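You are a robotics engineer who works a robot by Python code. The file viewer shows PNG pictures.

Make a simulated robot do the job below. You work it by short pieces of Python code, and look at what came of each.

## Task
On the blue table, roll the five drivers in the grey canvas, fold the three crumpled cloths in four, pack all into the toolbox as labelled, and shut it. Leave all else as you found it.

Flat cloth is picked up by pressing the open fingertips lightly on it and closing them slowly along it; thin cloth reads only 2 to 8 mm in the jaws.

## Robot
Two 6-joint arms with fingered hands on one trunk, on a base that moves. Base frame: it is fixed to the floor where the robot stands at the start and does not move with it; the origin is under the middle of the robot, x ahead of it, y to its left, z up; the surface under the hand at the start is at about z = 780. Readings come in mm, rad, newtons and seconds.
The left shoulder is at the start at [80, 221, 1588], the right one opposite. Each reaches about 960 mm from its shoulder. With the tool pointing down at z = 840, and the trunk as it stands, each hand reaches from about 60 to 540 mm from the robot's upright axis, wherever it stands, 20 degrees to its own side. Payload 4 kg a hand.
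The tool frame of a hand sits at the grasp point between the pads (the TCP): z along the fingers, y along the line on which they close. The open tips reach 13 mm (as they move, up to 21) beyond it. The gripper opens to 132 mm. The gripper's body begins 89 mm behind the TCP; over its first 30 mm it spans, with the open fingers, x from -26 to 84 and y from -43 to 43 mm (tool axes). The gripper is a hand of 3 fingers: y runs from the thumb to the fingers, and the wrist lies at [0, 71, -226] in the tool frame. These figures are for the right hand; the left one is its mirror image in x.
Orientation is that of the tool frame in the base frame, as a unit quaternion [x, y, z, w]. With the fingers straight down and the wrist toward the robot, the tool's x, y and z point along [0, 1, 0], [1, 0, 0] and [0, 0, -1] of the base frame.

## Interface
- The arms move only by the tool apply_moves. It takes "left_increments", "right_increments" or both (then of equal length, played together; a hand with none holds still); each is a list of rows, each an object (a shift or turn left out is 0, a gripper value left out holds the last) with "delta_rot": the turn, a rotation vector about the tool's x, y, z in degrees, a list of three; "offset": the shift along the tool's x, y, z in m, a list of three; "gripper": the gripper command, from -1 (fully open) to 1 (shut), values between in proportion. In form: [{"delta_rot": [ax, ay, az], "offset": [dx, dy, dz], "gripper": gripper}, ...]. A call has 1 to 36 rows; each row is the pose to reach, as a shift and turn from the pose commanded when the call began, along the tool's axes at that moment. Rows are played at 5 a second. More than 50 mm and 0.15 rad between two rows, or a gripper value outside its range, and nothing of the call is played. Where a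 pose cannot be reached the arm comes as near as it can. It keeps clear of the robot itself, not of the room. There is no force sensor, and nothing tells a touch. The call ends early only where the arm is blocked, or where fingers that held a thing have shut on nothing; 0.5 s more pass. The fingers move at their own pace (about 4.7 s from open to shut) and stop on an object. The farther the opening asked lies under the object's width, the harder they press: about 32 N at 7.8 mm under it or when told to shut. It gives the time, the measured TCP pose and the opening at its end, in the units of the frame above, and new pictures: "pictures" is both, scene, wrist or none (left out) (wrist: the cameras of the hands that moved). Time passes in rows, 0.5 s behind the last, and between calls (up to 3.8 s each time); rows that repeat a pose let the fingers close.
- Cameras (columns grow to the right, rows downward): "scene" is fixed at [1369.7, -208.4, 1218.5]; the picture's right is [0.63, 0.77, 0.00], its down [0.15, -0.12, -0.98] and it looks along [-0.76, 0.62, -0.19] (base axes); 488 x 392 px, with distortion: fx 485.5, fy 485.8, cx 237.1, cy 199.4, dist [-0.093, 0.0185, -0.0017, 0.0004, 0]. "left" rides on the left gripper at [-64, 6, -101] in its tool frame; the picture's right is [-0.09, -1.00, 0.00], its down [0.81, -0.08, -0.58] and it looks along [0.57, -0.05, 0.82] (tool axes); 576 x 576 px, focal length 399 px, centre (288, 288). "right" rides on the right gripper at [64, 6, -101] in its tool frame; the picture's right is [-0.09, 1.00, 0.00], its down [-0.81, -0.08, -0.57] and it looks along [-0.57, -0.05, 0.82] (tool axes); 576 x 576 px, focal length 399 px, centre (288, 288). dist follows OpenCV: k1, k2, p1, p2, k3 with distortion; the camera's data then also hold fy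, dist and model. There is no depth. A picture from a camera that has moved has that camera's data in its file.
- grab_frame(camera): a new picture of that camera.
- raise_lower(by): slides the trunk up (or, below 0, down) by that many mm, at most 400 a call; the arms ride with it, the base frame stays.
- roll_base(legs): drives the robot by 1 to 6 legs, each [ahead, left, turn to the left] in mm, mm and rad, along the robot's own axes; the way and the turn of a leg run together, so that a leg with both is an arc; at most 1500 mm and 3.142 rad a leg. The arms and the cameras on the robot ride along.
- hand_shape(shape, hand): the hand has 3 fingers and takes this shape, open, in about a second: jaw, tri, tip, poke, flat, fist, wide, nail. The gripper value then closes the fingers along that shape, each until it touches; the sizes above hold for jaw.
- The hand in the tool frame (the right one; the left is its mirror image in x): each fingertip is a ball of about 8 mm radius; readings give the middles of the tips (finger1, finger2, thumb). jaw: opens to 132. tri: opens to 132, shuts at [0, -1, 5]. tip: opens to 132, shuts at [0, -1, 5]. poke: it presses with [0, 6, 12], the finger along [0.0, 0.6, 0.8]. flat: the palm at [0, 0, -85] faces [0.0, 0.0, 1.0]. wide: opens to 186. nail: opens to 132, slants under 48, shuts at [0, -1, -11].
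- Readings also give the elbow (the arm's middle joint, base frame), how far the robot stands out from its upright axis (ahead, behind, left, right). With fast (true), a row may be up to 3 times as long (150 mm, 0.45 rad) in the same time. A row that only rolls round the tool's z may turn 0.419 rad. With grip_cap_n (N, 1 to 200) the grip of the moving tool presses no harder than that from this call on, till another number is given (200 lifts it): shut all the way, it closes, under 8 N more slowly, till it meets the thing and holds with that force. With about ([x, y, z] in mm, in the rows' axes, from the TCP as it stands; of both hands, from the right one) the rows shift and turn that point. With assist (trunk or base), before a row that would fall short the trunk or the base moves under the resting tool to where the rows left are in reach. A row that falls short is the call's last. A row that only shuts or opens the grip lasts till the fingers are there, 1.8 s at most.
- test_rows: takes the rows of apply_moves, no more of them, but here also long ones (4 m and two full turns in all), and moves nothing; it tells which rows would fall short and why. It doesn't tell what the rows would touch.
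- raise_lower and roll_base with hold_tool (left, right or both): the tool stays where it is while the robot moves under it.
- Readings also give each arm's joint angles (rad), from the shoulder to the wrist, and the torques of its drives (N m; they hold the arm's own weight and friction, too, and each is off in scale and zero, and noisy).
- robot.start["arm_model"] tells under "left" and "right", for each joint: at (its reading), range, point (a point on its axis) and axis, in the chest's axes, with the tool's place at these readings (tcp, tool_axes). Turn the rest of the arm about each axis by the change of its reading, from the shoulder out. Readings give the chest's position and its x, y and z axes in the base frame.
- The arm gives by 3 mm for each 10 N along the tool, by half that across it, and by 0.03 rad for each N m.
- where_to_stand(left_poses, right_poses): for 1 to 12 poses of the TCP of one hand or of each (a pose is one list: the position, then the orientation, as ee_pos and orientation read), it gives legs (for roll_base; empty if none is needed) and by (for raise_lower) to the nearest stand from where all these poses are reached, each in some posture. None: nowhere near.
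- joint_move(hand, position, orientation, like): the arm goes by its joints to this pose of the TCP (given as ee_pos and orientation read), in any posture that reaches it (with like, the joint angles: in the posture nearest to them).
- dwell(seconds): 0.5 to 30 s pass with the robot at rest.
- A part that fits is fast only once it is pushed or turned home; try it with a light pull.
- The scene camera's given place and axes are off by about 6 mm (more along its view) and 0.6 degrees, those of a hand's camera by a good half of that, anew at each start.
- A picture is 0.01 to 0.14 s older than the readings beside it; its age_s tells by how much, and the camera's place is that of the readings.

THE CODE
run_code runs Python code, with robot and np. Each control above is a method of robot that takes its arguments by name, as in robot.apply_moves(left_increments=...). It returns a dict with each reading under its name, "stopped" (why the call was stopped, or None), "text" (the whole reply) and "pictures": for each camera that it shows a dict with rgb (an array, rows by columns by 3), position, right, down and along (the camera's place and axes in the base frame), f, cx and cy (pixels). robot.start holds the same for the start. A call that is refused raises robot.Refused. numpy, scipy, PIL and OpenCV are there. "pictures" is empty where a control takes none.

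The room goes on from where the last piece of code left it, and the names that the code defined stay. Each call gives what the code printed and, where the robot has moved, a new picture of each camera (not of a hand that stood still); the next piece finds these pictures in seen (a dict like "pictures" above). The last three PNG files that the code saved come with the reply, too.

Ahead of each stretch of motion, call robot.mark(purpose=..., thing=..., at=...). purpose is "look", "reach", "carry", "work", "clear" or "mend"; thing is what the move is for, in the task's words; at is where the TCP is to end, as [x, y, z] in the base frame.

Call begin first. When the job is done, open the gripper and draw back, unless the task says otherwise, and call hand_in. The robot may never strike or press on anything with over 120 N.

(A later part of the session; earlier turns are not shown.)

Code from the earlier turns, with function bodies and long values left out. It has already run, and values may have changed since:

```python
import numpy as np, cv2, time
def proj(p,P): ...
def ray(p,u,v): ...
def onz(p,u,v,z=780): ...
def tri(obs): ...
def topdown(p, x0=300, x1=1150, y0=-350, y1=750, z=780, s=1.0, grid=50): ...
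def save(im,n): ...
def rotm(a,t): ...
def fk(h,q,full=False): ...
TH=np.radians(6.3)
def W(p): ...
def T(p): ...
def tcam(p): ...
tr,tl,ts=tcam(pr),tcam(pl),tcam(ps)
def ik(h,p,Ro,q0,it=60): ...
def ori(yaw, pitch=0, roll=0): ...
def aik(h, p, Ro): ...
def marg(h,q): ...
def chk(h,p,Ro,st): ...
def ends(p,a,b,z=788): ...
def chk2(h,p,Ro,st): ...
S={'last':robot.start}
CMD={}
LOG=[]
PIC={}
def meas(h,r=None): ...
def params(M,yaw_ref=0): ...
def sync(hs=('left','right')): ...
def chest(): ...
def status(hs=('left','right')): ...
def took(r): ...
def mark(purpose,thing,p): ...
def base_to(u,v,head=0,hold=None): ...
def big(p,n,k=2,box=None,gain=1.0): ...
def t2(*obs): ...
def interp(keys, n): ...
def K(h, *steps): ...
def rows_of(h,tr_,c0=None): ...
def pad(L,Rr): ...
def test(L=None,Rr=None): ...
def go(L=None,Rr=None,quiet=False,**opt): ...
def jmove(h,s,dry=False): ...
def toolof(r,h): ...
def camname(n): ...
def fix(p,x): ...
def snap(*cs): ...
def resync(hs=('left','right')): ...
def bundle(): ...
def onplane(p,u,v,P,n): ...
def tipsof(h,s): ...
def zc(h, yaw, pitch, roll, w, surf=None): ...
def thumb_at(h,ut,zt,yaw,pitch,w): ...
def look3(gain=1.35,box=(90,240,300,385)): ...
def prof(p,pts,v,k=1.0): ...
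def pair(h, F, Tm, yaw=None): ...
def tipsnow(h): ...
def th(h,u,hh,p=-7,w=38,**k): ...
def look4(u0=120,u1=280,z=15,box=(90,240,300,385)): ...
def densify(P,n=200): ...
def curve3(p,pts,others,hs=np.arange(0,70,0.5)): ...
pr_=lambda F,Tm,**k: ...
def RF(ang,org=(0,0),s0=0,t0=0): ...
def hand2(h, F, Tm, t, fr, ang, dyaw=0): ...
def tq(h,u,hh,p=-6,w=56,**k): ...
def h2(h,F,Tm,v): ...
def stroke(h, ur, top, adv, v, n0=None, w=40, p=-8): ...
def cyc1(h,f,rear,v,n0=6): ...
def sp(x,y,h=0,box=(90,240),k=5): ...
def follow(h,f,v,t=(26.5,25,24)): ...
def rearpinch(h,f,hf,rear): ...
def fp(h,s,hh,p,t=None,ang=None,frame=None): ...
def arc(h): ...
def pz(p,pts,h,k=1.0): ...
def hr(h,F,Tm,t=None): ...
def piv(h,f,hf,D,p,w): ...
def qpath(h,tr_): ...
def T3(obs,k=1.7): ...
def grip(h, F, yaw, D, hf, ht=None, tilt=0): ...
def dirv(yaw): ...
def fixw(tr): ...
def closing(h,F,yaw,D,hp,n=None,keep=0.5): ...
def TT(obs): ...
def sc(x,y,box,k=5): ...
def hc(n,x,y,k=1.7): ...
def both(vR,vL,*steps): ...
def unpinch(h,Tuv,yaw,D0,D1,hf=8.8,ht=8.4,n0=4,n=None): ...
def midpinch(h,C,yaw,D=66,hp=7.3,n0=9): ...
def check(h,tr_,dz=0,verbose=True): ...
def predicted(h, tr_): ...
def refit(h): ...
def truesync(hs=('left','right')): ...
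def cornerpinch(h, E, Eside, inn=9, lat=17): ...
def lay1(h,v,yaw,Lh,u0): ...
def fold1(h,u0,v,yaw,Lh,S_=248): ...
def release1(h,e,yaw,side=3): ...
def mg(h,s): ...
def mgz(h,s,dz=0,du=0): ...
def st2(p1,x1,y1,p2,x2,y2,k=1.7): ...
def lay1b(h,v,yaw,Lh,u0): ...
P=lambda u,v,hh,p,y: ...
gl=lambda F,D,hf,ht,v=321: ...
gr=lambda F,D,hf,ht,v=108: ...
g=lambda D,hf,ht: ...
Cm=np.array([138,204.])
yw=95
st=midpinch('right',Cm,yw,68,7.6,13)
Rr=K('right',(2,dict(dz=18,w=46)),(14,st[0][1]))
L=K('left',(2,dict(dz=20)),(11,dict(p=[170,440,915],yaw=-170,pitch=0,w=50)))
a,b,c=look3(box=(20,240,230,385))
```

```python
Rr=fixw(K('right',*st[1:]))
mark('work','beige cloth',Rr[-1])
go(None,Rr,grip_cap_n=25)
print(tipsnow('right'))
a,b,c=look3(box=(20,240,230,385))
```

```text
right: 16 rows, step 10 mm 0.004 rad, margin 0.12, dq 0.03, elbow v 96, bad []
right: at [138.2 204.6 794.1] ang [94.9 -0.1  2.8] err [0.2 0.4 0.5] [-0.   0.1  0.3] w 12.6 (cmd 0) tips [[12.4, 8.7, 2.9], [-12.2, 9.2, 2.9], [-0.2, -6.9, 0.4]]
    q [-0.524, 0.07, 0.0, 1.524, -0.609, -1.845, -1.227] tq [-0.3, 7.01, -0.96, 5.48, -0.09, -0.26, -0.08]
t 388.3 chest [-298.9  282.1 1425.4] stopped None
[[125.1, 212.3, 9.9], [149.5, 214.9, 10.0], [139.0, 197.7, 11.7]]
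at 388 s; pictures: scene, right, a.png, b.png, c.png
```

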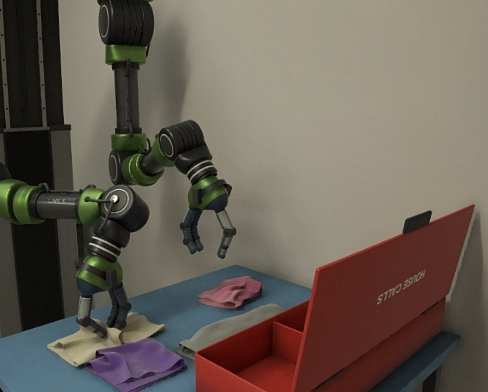

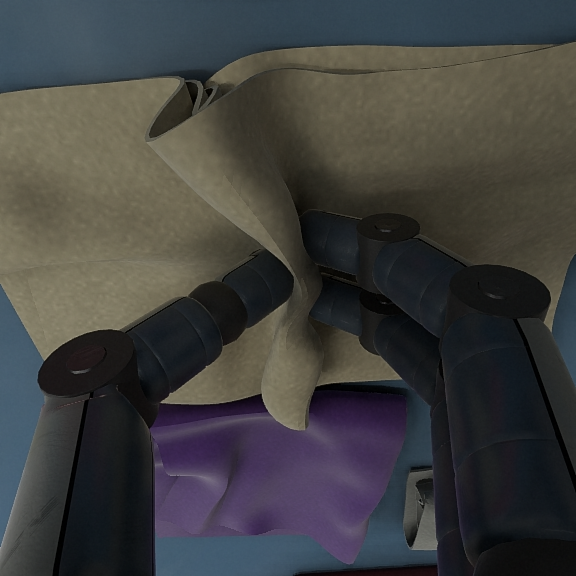

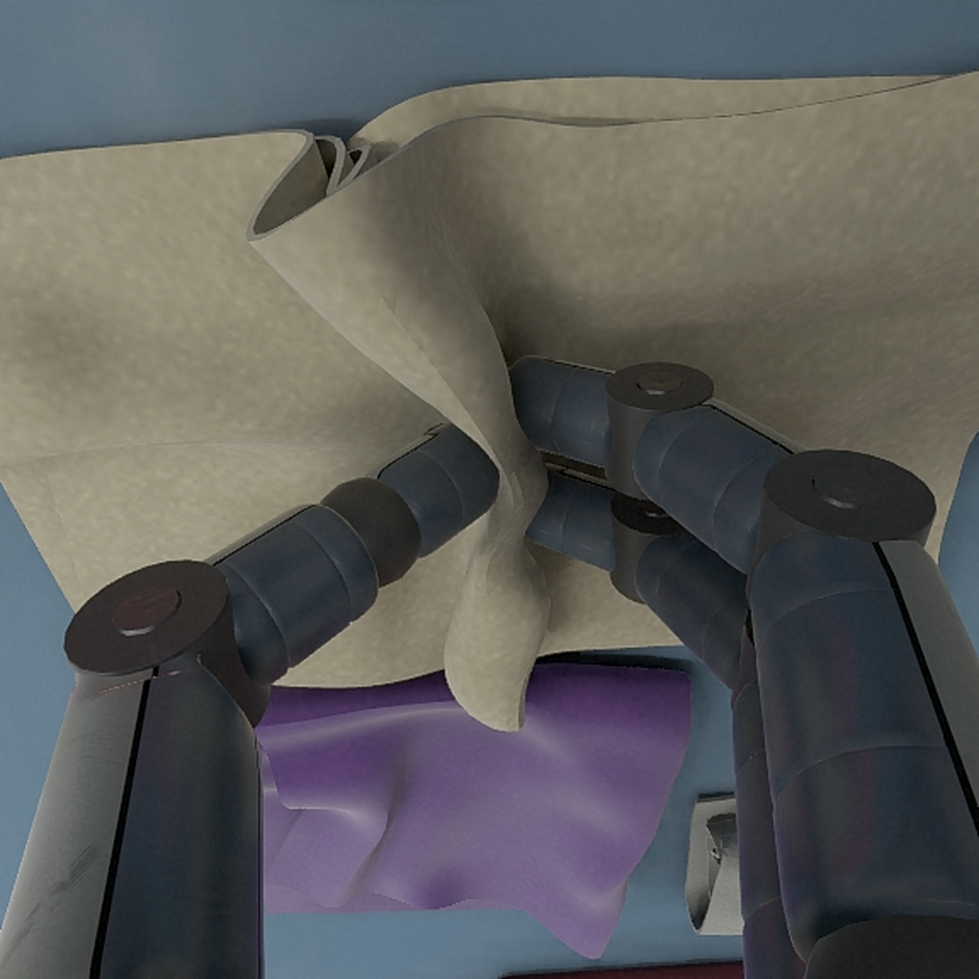

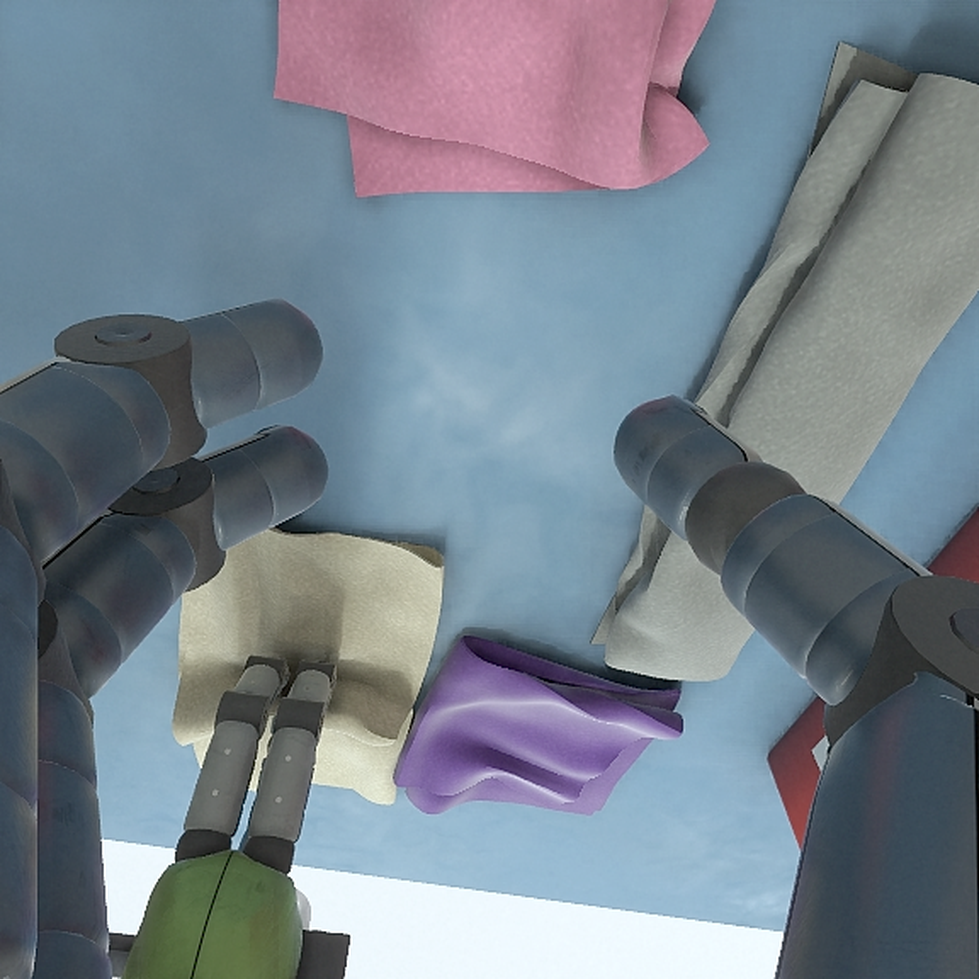

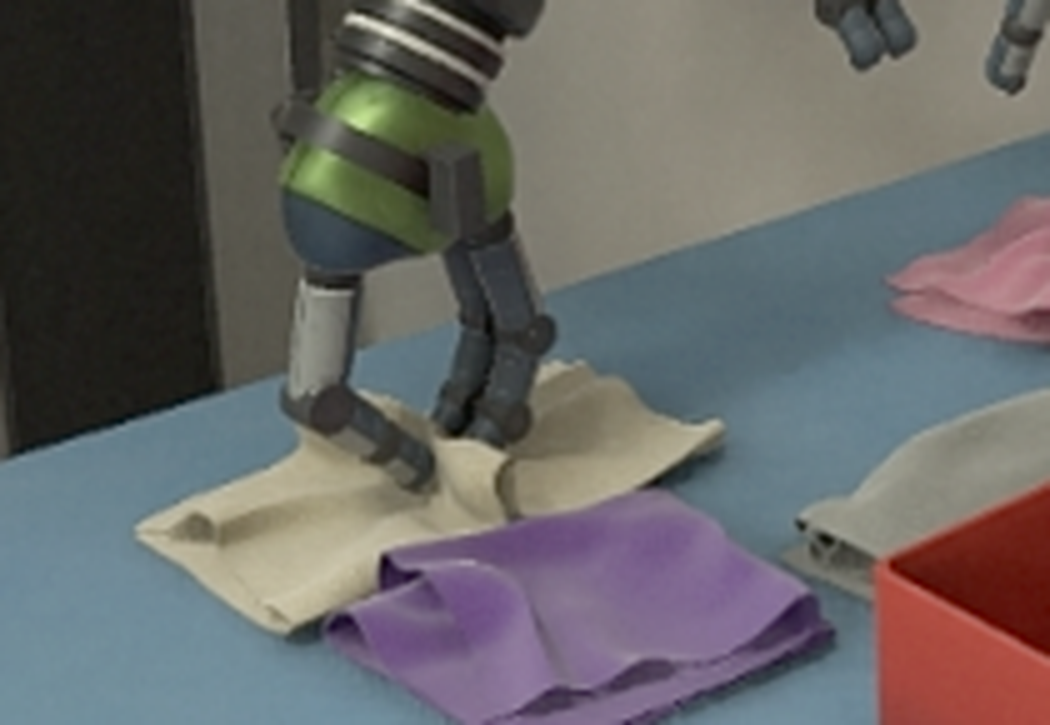

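```python
seenp=[]
for r in LOG:
    if 'robot x, y, heading' in r:
        x,y,h_=r['robot x, y, heading'];p=tuple(T([x,y,0])[:2].round(-1))+(round(r['chest position'][2],-1),)
        if not seenp or np.abs(np.array(p)-seenp[-1]).max()>15: seenp.append(p);print(p,round(np.degrees(h_-TH),1),r['t'],r['stands out'])
print(S['last']['stands out'])
Rr=K('right',(3,dict(p=[135,204,836],yaw=98,roll=4)),(4,dict(p=[136,204,898],yaw=108,roll=10)),(4,dict(p=[170,204,948],yaw=130,roll=3)),(9,dict(p=[385,204,990],yaw=178,roll=0)))
print(check('right',Rr))
big(tr if False else a,'a.png',1)
```

```text
(np.float64(-270.0), np.float64(320.0), 1590.0) 0.1 2.6 [810.0, 290.0, 290.0, 310.0]
(np.float64(-270.0), np.float64(320.0), 1430.0) 0.1 13.8 [600.0, 290.0, 300.0, 320.0]
(np.float64(-300.0), np.float64(280.0), 1430.0) -0.2 199.8 [450.0, 290.0, 320.0, 300.0]
(np.float64(-300.0), np.float64(280.0), 1200.0) -0.2 329.7 [820.0, 290.0, 320.0, 340.0]
(np.float64(-300.0), np.float64(280.0), 1430.0) -0.2 346.0 [740.0, 290.0, 320.0, 400.0]
[540.0, 290.0, 310.0, 320.0]
right: 20 rows, step 31 mm 0.115 rad, margin 0.09, dq 0.11, elbow v 119, bad []
True
at 388 s; pictures: a.png
```

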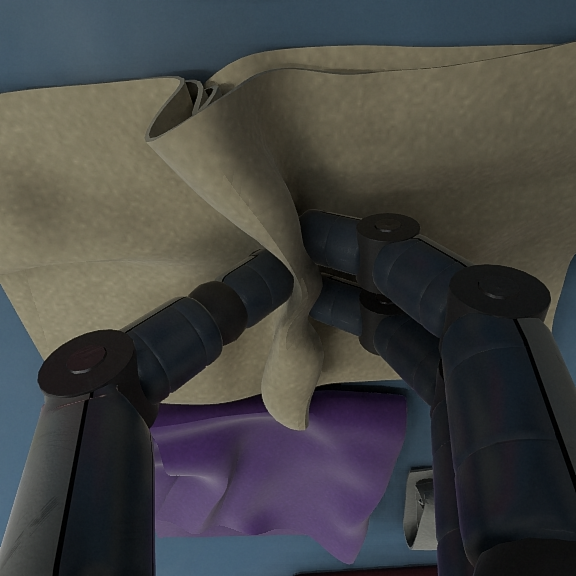

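```python
Rr=K('right',(3,dict(p=[135,204,836],yaw=98,roll=4)),(4,dict(p=[136,204,898],yaw=108,roll=10)),(4,dict(p=[170,206,948],yaw=130,roll=3)),(9,dict(p=[380,222,992],yaw=178,roll=0)))
mark('work','beige cloth',Rr[-1])
go(None,Rr)
a,b,c=look3(box=(60,200,270,385))
```

```text
right: 20 rows, step 31 mm 0.115 rad, margin 0.09, dq 0.11, elbow v 127, bad []
right: at [380.3 222.5 992.3] ang [177.8   0.    0.2] err [0.3 0.5 0.3] [-0.2  0.2  0.2] w 10.9 (cmd 0) tips [[12.4, 8.7, 2.9], [-12.2, 9.9, 3.7], [0.7, -5.3, 0.3]]
    q [-0.3, 0.532, 0.0, 1.438, -0.223, -1.304, -2.817] tq [-0.02, 13.99, -0.63, 6.85, -0.06, 0.35, 0.06]
t 393.0 chest [-297.8  282.3 1425.4] stopped None
at 394 s; pictures: scene, right, a.png, b.png, c.png
```

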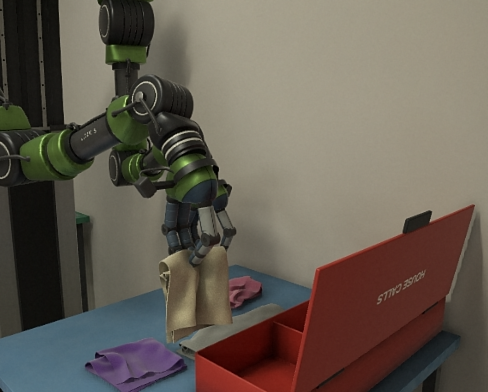

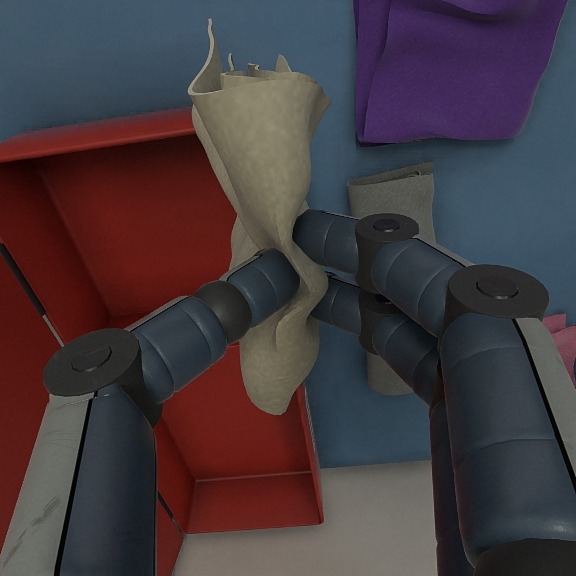

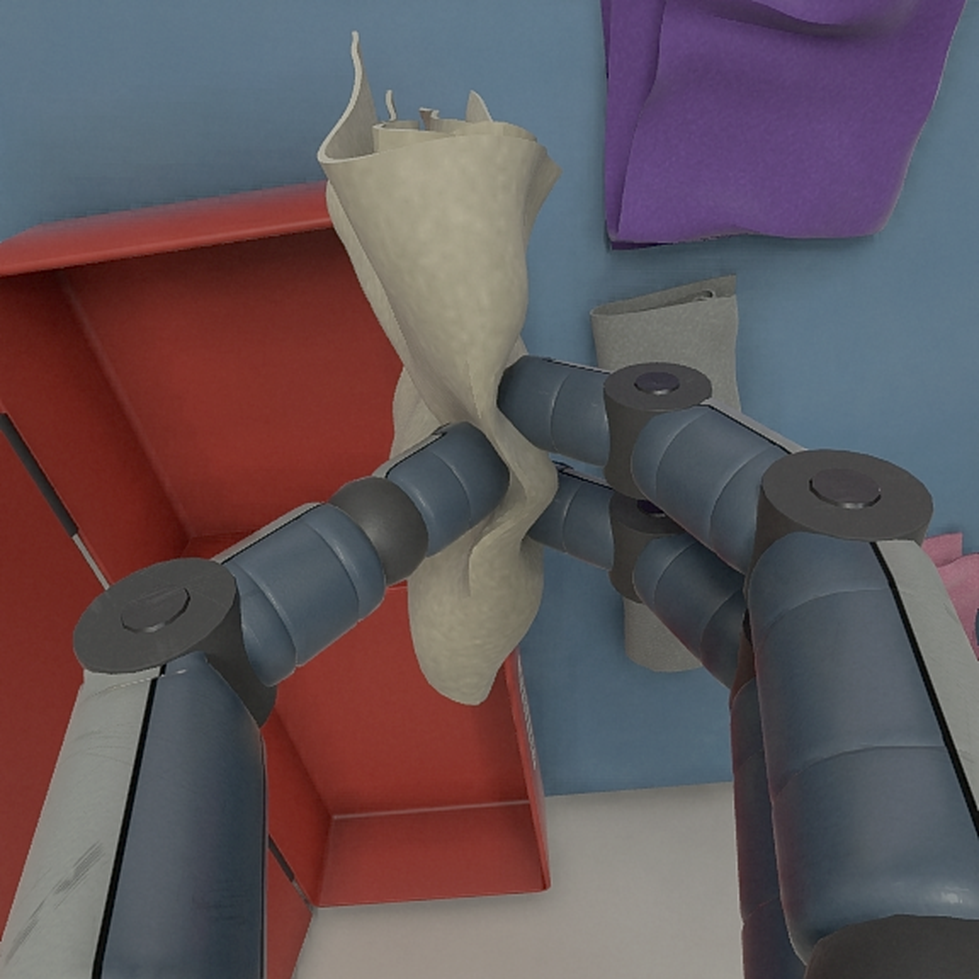

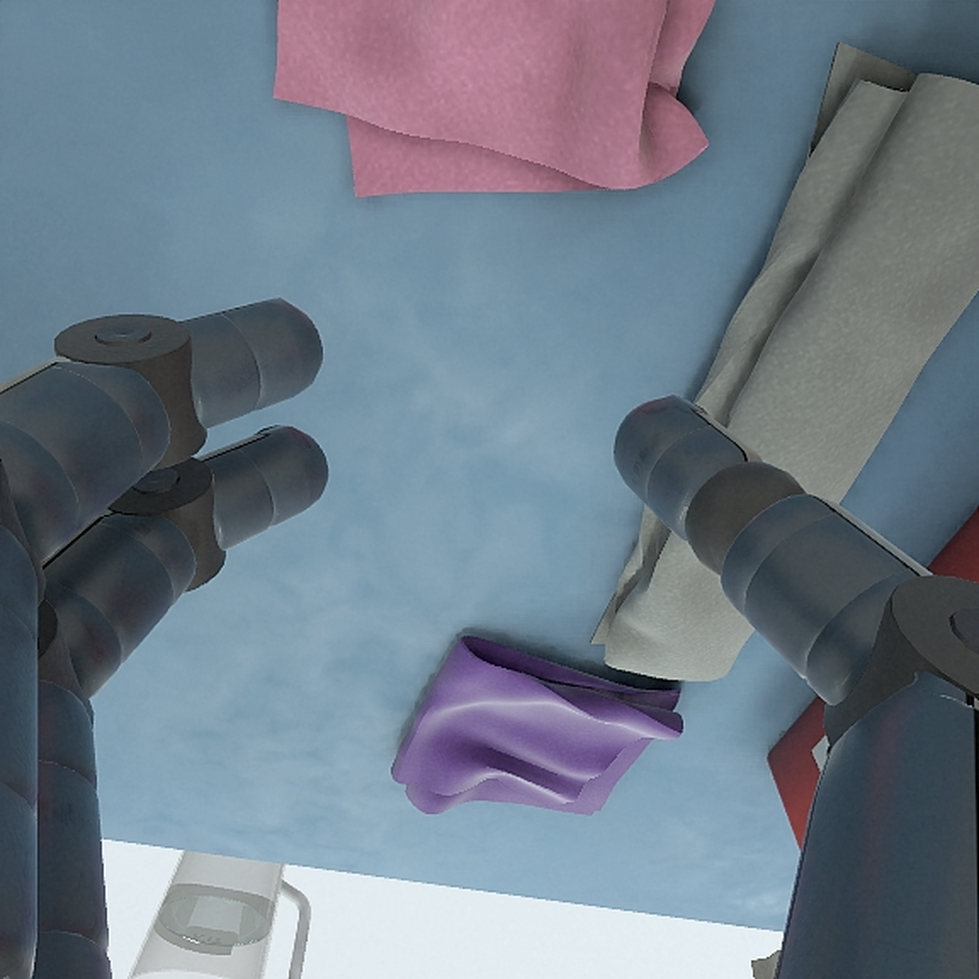

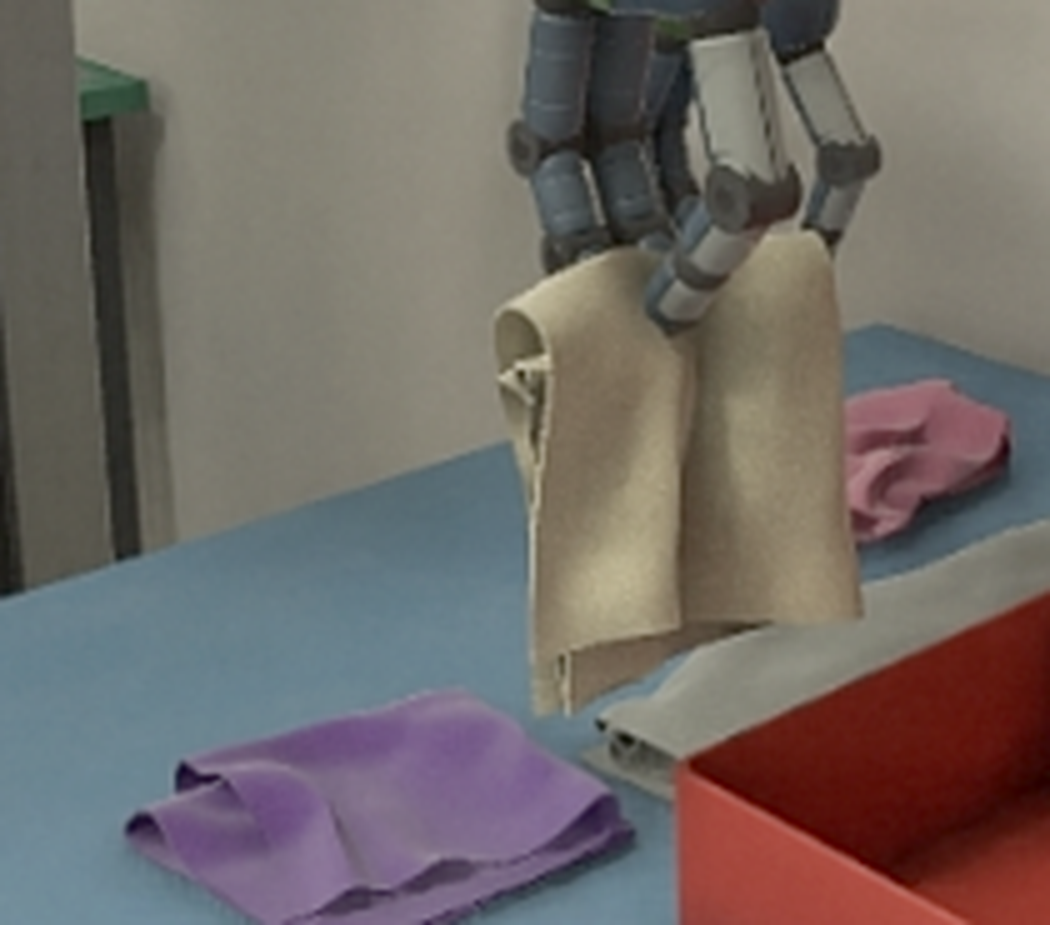

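```python
box=(60,200)
print('top corner',TT([hc('right',355,33),sc(552,655,box)]),'2',TT([hc('right',388,92),sc(570,712,box)]),'4',TT([hc('right',472,92),sc(535,714,box)]))
P_=PIC['scene']
def onu(x,y,u):
    p0=onz(P_,60+x/5,200+y/5,900);p1=onz(P_,60+x/5,200+y/5,800);t=(u-p0[0])/(p1[0]-p0[0]);return (p0+t*(p1-p0)).round(0)
print(onu(862,617,392),onu(815,232,382))
mark('carry','beige cloth',[480,290,992])
r=took(robot.roll_base(legs=[[0.0,68.0,0.0],[100.0,0.0,0.0]]));print(r['stopped']);sync()
x,y,a_=r['robot x, y, heading'];print('base',T([x,y,0])[:2],round(np.degrees(a_-TH),2),r['stands out'])
status(['left','right'])
a,b,c=look3(box=(130,200,340,392))
```

```text
top corner ([405.0, 156.5, 125.2], [7.8, 1.9]) 2 ([401.5, 168.2, 102.7], [0.2, 0.1]) 4 ([379.4, 172.1, 92.5], [0.2, 0.1])
[392. 294. 869.] [382. 284. 999.]
None
base [-200.6  350.5] 0.17 [740.0, 290.0, 310.0, 310.0]
left: at [270.7 507.3 915.9] ang [-169.8   -0.2   -0. ] err [0. 0. 0.] [0. 0. 0.] w 50.0 (cmd 50) tips [[-11.5, 34.0, 5.0], [12.2, 33.1, 5.6], [0.4, -34.1, 3.5]]
    q [-0.234, -0.108, 0.0, 2.066, -0.269, -1.312, -2.751] tq [-2.49, 11.83, 0.48, 9.36, -0.21, 0.5, 0.02]
right: at [481.  290.9 992.8] ang [178.2   0.    0.2] err [0. 0. 0.] [0. 0. 0.] w 10.9 (cmd 0) tips [[12.4, 8.7, 2.9], [-12.2, 9.9, 3.7], [0.7, -5.3, 0.3]]
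    q [-0.3, 0.531, 0.0, 1.44, -0.216, -1.304, -2.824] tq [0.57, 14.95, -0.64, 7.43, 0.01, 0.3, -0.02]
t 397.0 chest [-197.1  349.4 1425.4] stopped None
at 398 s; pictures: scene, right, left, a.png, b.png, c.png
```

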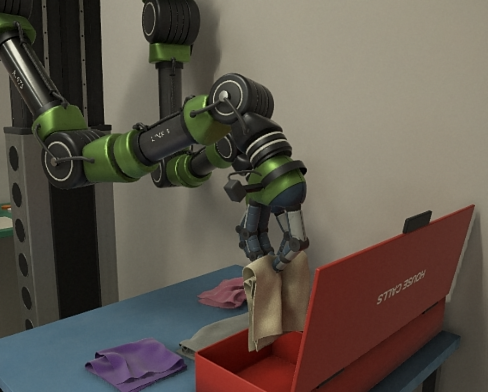

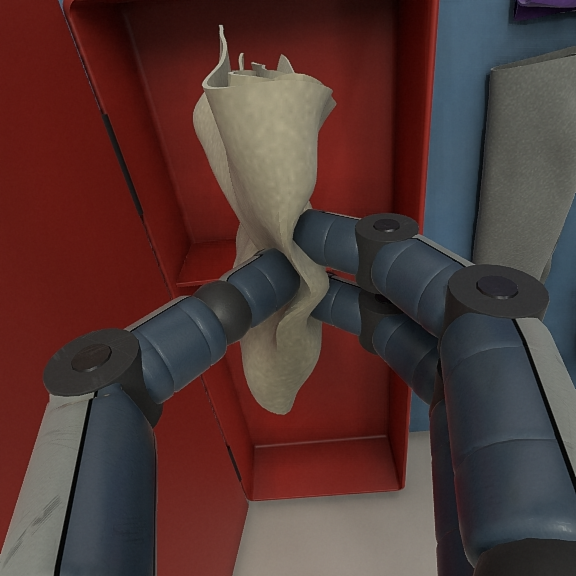

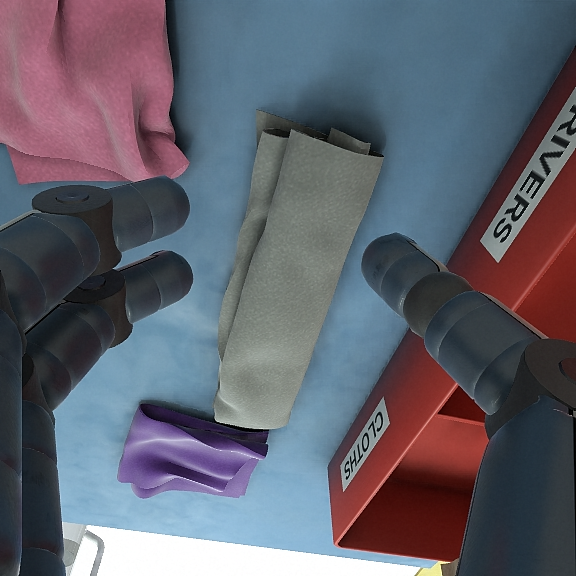

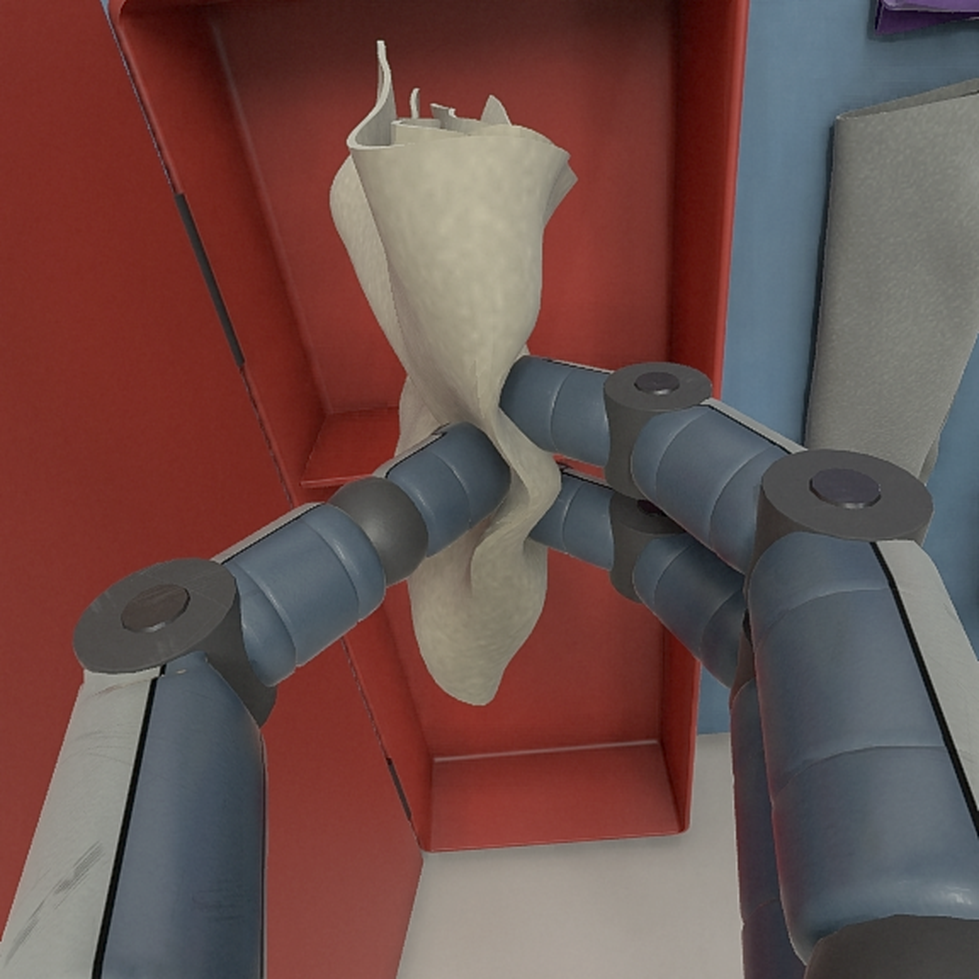

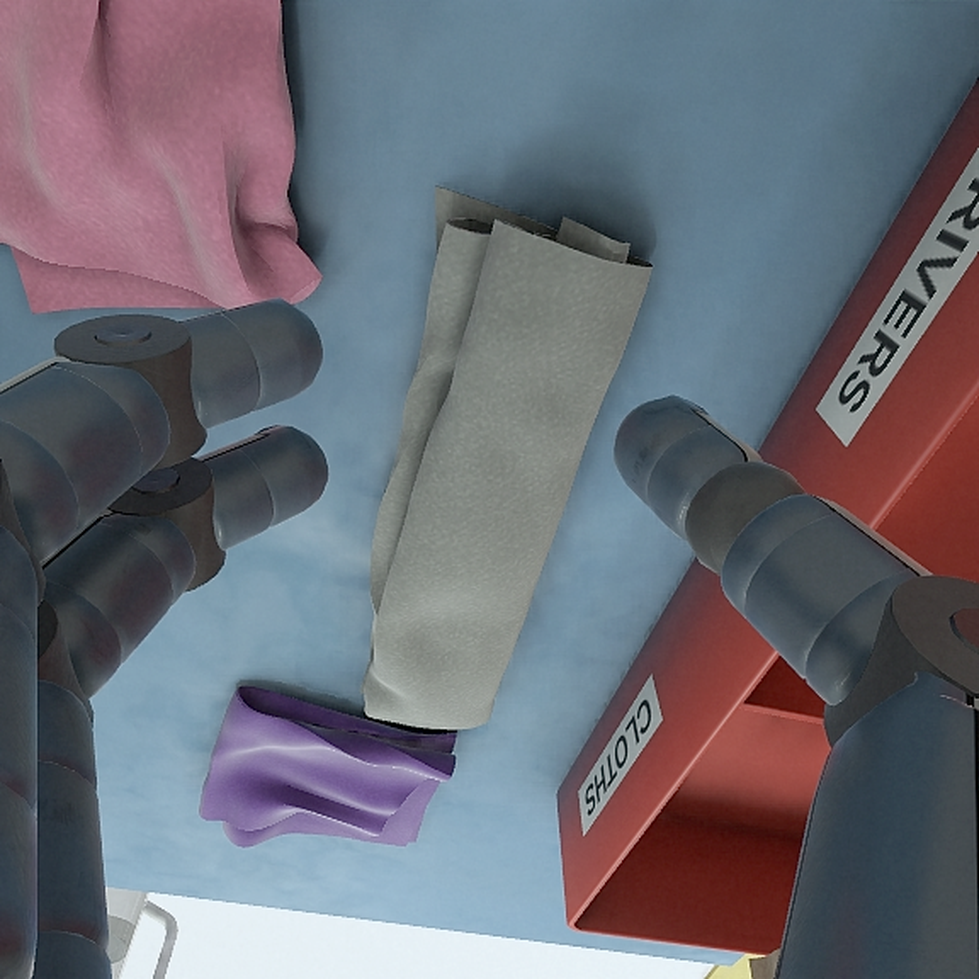

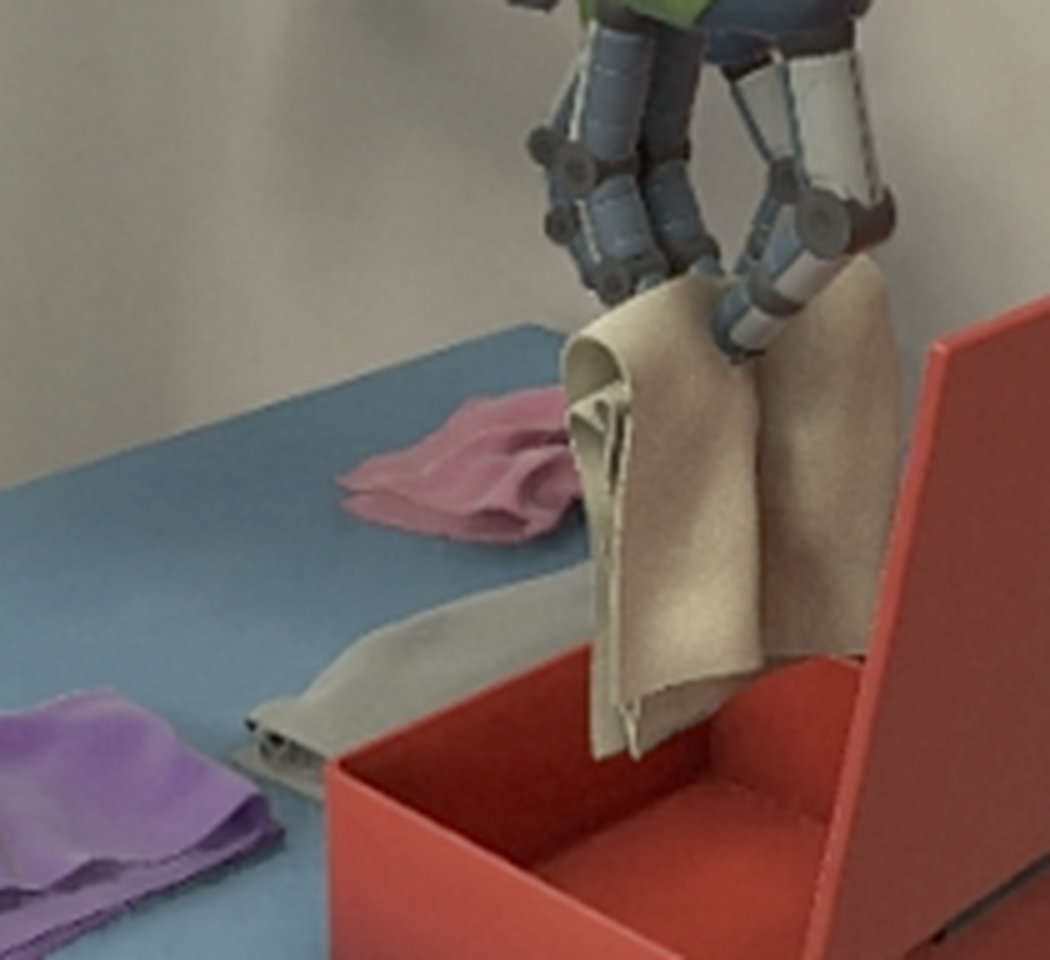

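```python
print('floor',pz(a,[(213,8),(330,412),(680,10),(678,360)],2.5,1.7),'divider top',pz(a,[(302,487),(380,484)],64,1.7))
print('rim back',pz(a,[(113,8),(292,500),(420,848)],76.5,1.7),'rim front outer',pz(a,[(748,5),(726,390),(690,828)],76.5,1.7))
Mw=ori(*CMD['right'][3:6]);p0=CMD['right'][:3]
def intool(pic,x,y,xp,h='right'):
    Mw=ori(*CMD[h][3:6]);o=(pic['position']-CMD[h][:3])@Mw;d=ray(pic,x,y)@Mw;return (o+d*(xp-o[0])/d[0]).round(0)
for n,x,y,xp in(('DIP',657,383,22),('DIP rim',711,385,22),('PIP',845,487,23),('PIP rim',932,500,23),('thumb MCP',155,610,12),('rim',75,640,12),('thumb IP',380,525,5)):
    print(n,intool(a,x/1.7,y/1.7,xp))
```

```text
floor [[576.0, 209.0], [577.0, 381.0], [403.0, 232.0], [399.0, 375.0]] divider top [[580.0, 385.0], [545.0, 388.0]]
rim back [[580.0, 209.0], [581.0, 383.0], [580.0, 679.0]] rim front outer [[401.0, 231.0], [398.0, 354.0], [398.0, 678.0]]
DIP [ 22.  24. -13.]
DIP rim [ 22.  31. -15.]
PIP [ 23.  38. -43.]
PIP rim [ 23.  45. -46.]
thumb MCP [ 12. -43. -42.]
rim [ 12. -51. -47.]
thumb IP [  5. -19. -20.]
at 398 s; pictures: none, as the robot has not moved
```

```python
HM={'f':[(9,3.5,8.5),(24,-13,9),(31,-28,9),(38,-43,10),(36,-66,11),(33,-90,12)],'t':[(-6,0,8.5),(-19,-20,10),(-31,-31,10),(-43,-42,12),(-37,-66,12),(-30,-90,13)],'b':[(43,-89,1),(43,-119,1),(-43,-89,1),(-43,-119,1),(20,-165,48),(71,-226,62)]}
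def boxclear(tr_):
    # least clearance (mm) of the hand's side view to the front wall, back wall and open lid
    segs={'front':((401,782),(401,858)),'front2':((397,782),(397,858)),'back':((577,782),(577,858)),'lid':((580,860),(612,1040))}
    out={}
    for s in tr_:
        M=ori(*s[3:6]);hw=max(s[6]-10,0)/2
        for k,cs in HM.items():
            for i,(y,z,r_) in enumerate(cs):
                if k!='b': y=y+(1 if k=='f' else -1)*hw*(1,.85,.7,.55,.3,0)[i]
                p=s[:3]+M@[0,y,z];q=np.array([p[0],p[2]])
                for n,(A,B) in segs.items():
                    A=np.array(A,float);B=np.array(B,float);t=np.clip((q-A)@(B-A)/((B-A)@(B-A)),0,1);d=np.linalg.norm(q-A-t*(B-A))-r_
                    out[n]=min(out.get(n,1e9),round(d,1))
    return out
Q=lambda u,z,p,v=293,y=180:dict(p=[u,v,z],pitch=p,yaw=y,roll=0)
Rr=K('right',(2,Q(503,968,10)),(2,Q(532,936,19)),(2,Q(549,906,25)),(2,Q(538,889,26)),(2,Q(508,862,26)),(2,Q(481,830,20)),(3,Q(464,803,11)))
print(check('right',Rr),boxclear(Rr))
```

```text
right: 15 rows, step 22 mm 0.098 rad, margin 0.18, dq 0.14, elbow v 192, bad []
True {'front': np.float64(4.3), 'front2': np.float64(8.3), 'back': np.float64(39.0), 'lid': np.float64(15.5)}
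at 398 s; pictures: none, as the robot has not moved
```

```python
Rr=K('right',(2,Q(505,968,10)),(2,Q(535,936,19)),(2,Q(553,906,25)),(2,Q(541,889,26)),(2,Q(510,862,26)),(2,Q(483,830,20)),(3,Q(466,803,11)))
mark('carry','beige cloth',Rr[-1])
go(None,Rr)
a,b,c=look3(box=(170,250,340,392))
```

```text
right: 15 rows, step 23 mm 0.098 rad, margin 0.18, dq 0.14, elbow v 193, bad []
right: at [466.8 292.9 803. ] ang [179.9  11.1  -0.1] err [ 0.8 -0.1  0. ] [-0.1  0.1 -0.1] w 10.9 (cmd 0) tips [[12.4, 8.7, 2.9], [-12.2, 9.9, 3.7], [0.7, -5.3, 0.3]]
    q [-0.335, 0.346, 0.0, 1.121, -0.443, -0.649, -2.564] tq [0.6, 11.14, 0.05, 6.43, -0.03, 0.37, -0.14]
t 401.1 chest [-196.2  349.6 1425.4] stopped None
at 401 s; pictures: scene, right, a.png, b.png, c.png
```

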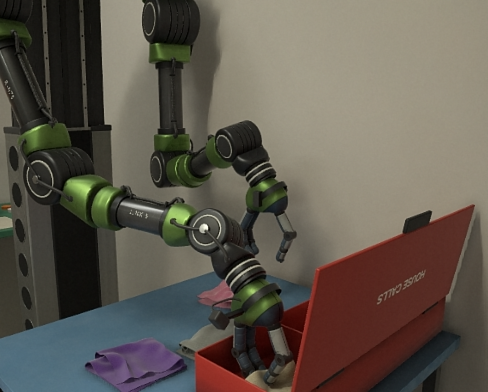

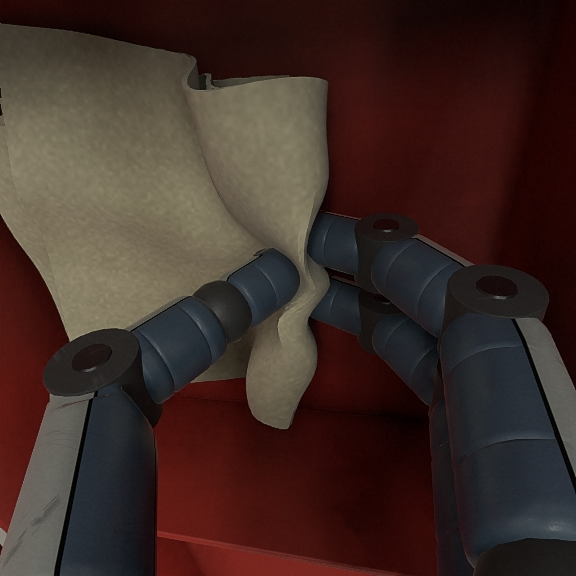

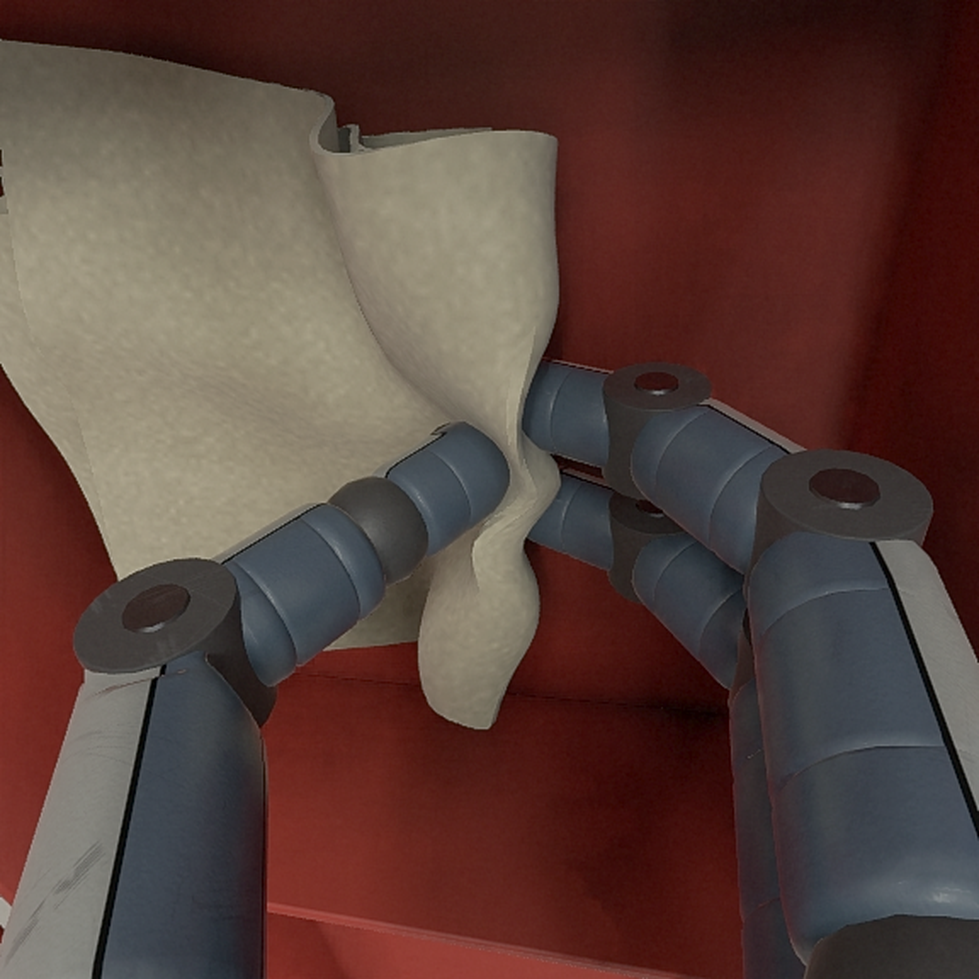

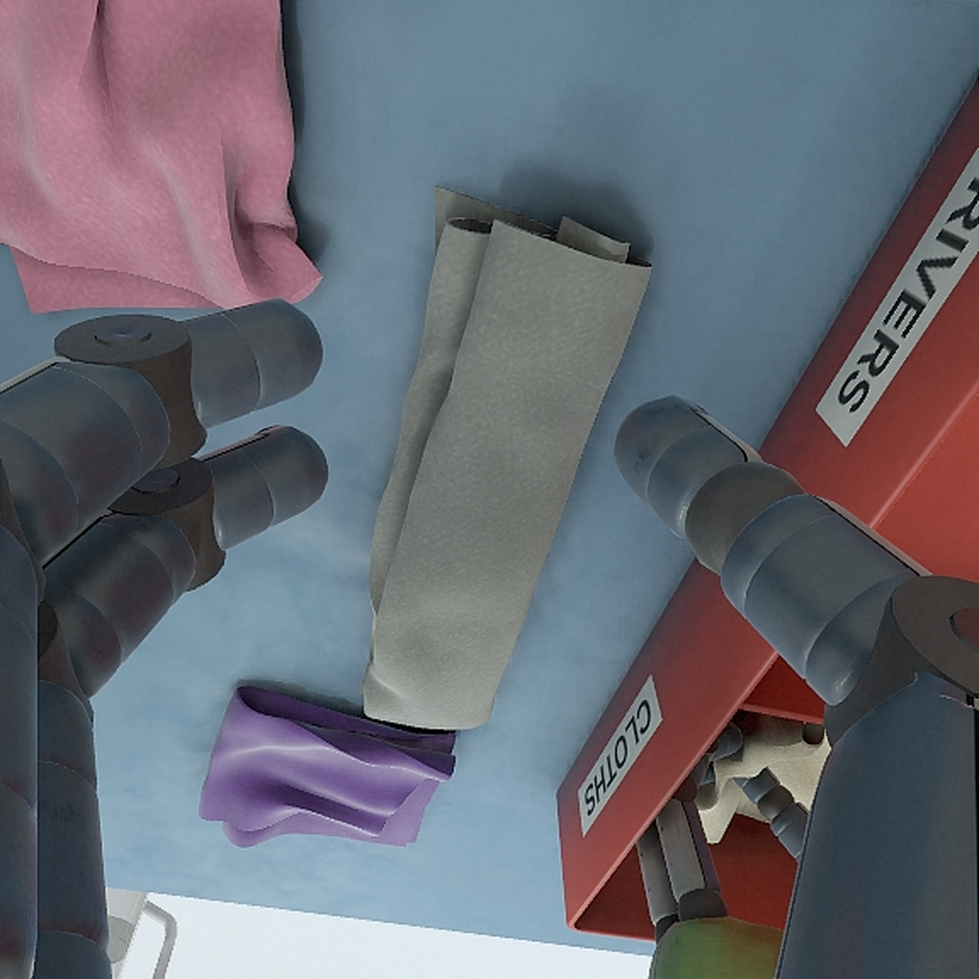

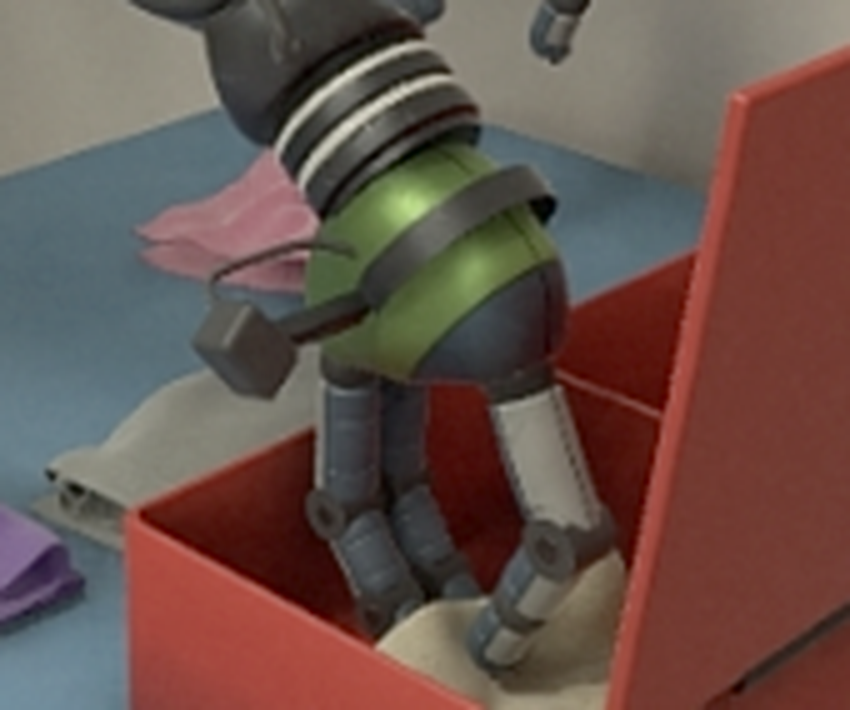

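```python
Rr=K('right',(3,dict(w=26,du=3,dz=2,pitch=6)),(1,{}),(5,dict(p=[470,285,880],pitch=0,w=26)))
print(check('right',Rr),boxclear(Rr))
mark('clear','beige cloth',Rr[-1])
go(None,Rr)
a,b,c=look3(box=(170,250,340,392))
```

```text
right: 9 rows, step 21 mm 0.039 rad, margin 0.21, dq 0.09, elbow v 187, bad []
True {'front': np.float64(9.4), 'front2': np.float64(13.3), 'back': np.float64(52.7), 'lid': np.float64(55.7)}
right: 9 rows, step 21 mm 0.039 rad, margin 0.21, dq 0.09, elbow v 187, bad []
right: at [470.6 284.6 879.2] ang [180.   -0.1  -0.2] err [ 0.6 -0.4 -0.8] [ 0.  -0.1 -0.2] w 26.2 (cmd 26) tips [[12.3, 21.3, 4.6], [-12.6, 21.3, 5.5], [0.2, -22.1, 4.3]]
    q [-0.293, 0.445, 0.0, 1.244, -0.222, -1.025, -2.801] tq [1.53, 13.98, -0.49, 6.37, -0.04, 0.17, -0.12]
t 403.3 chest [-196.1  349.6 1425.4] stopped None
at 403 s; pictures: scene, right, a.png, b.png, c.png
```

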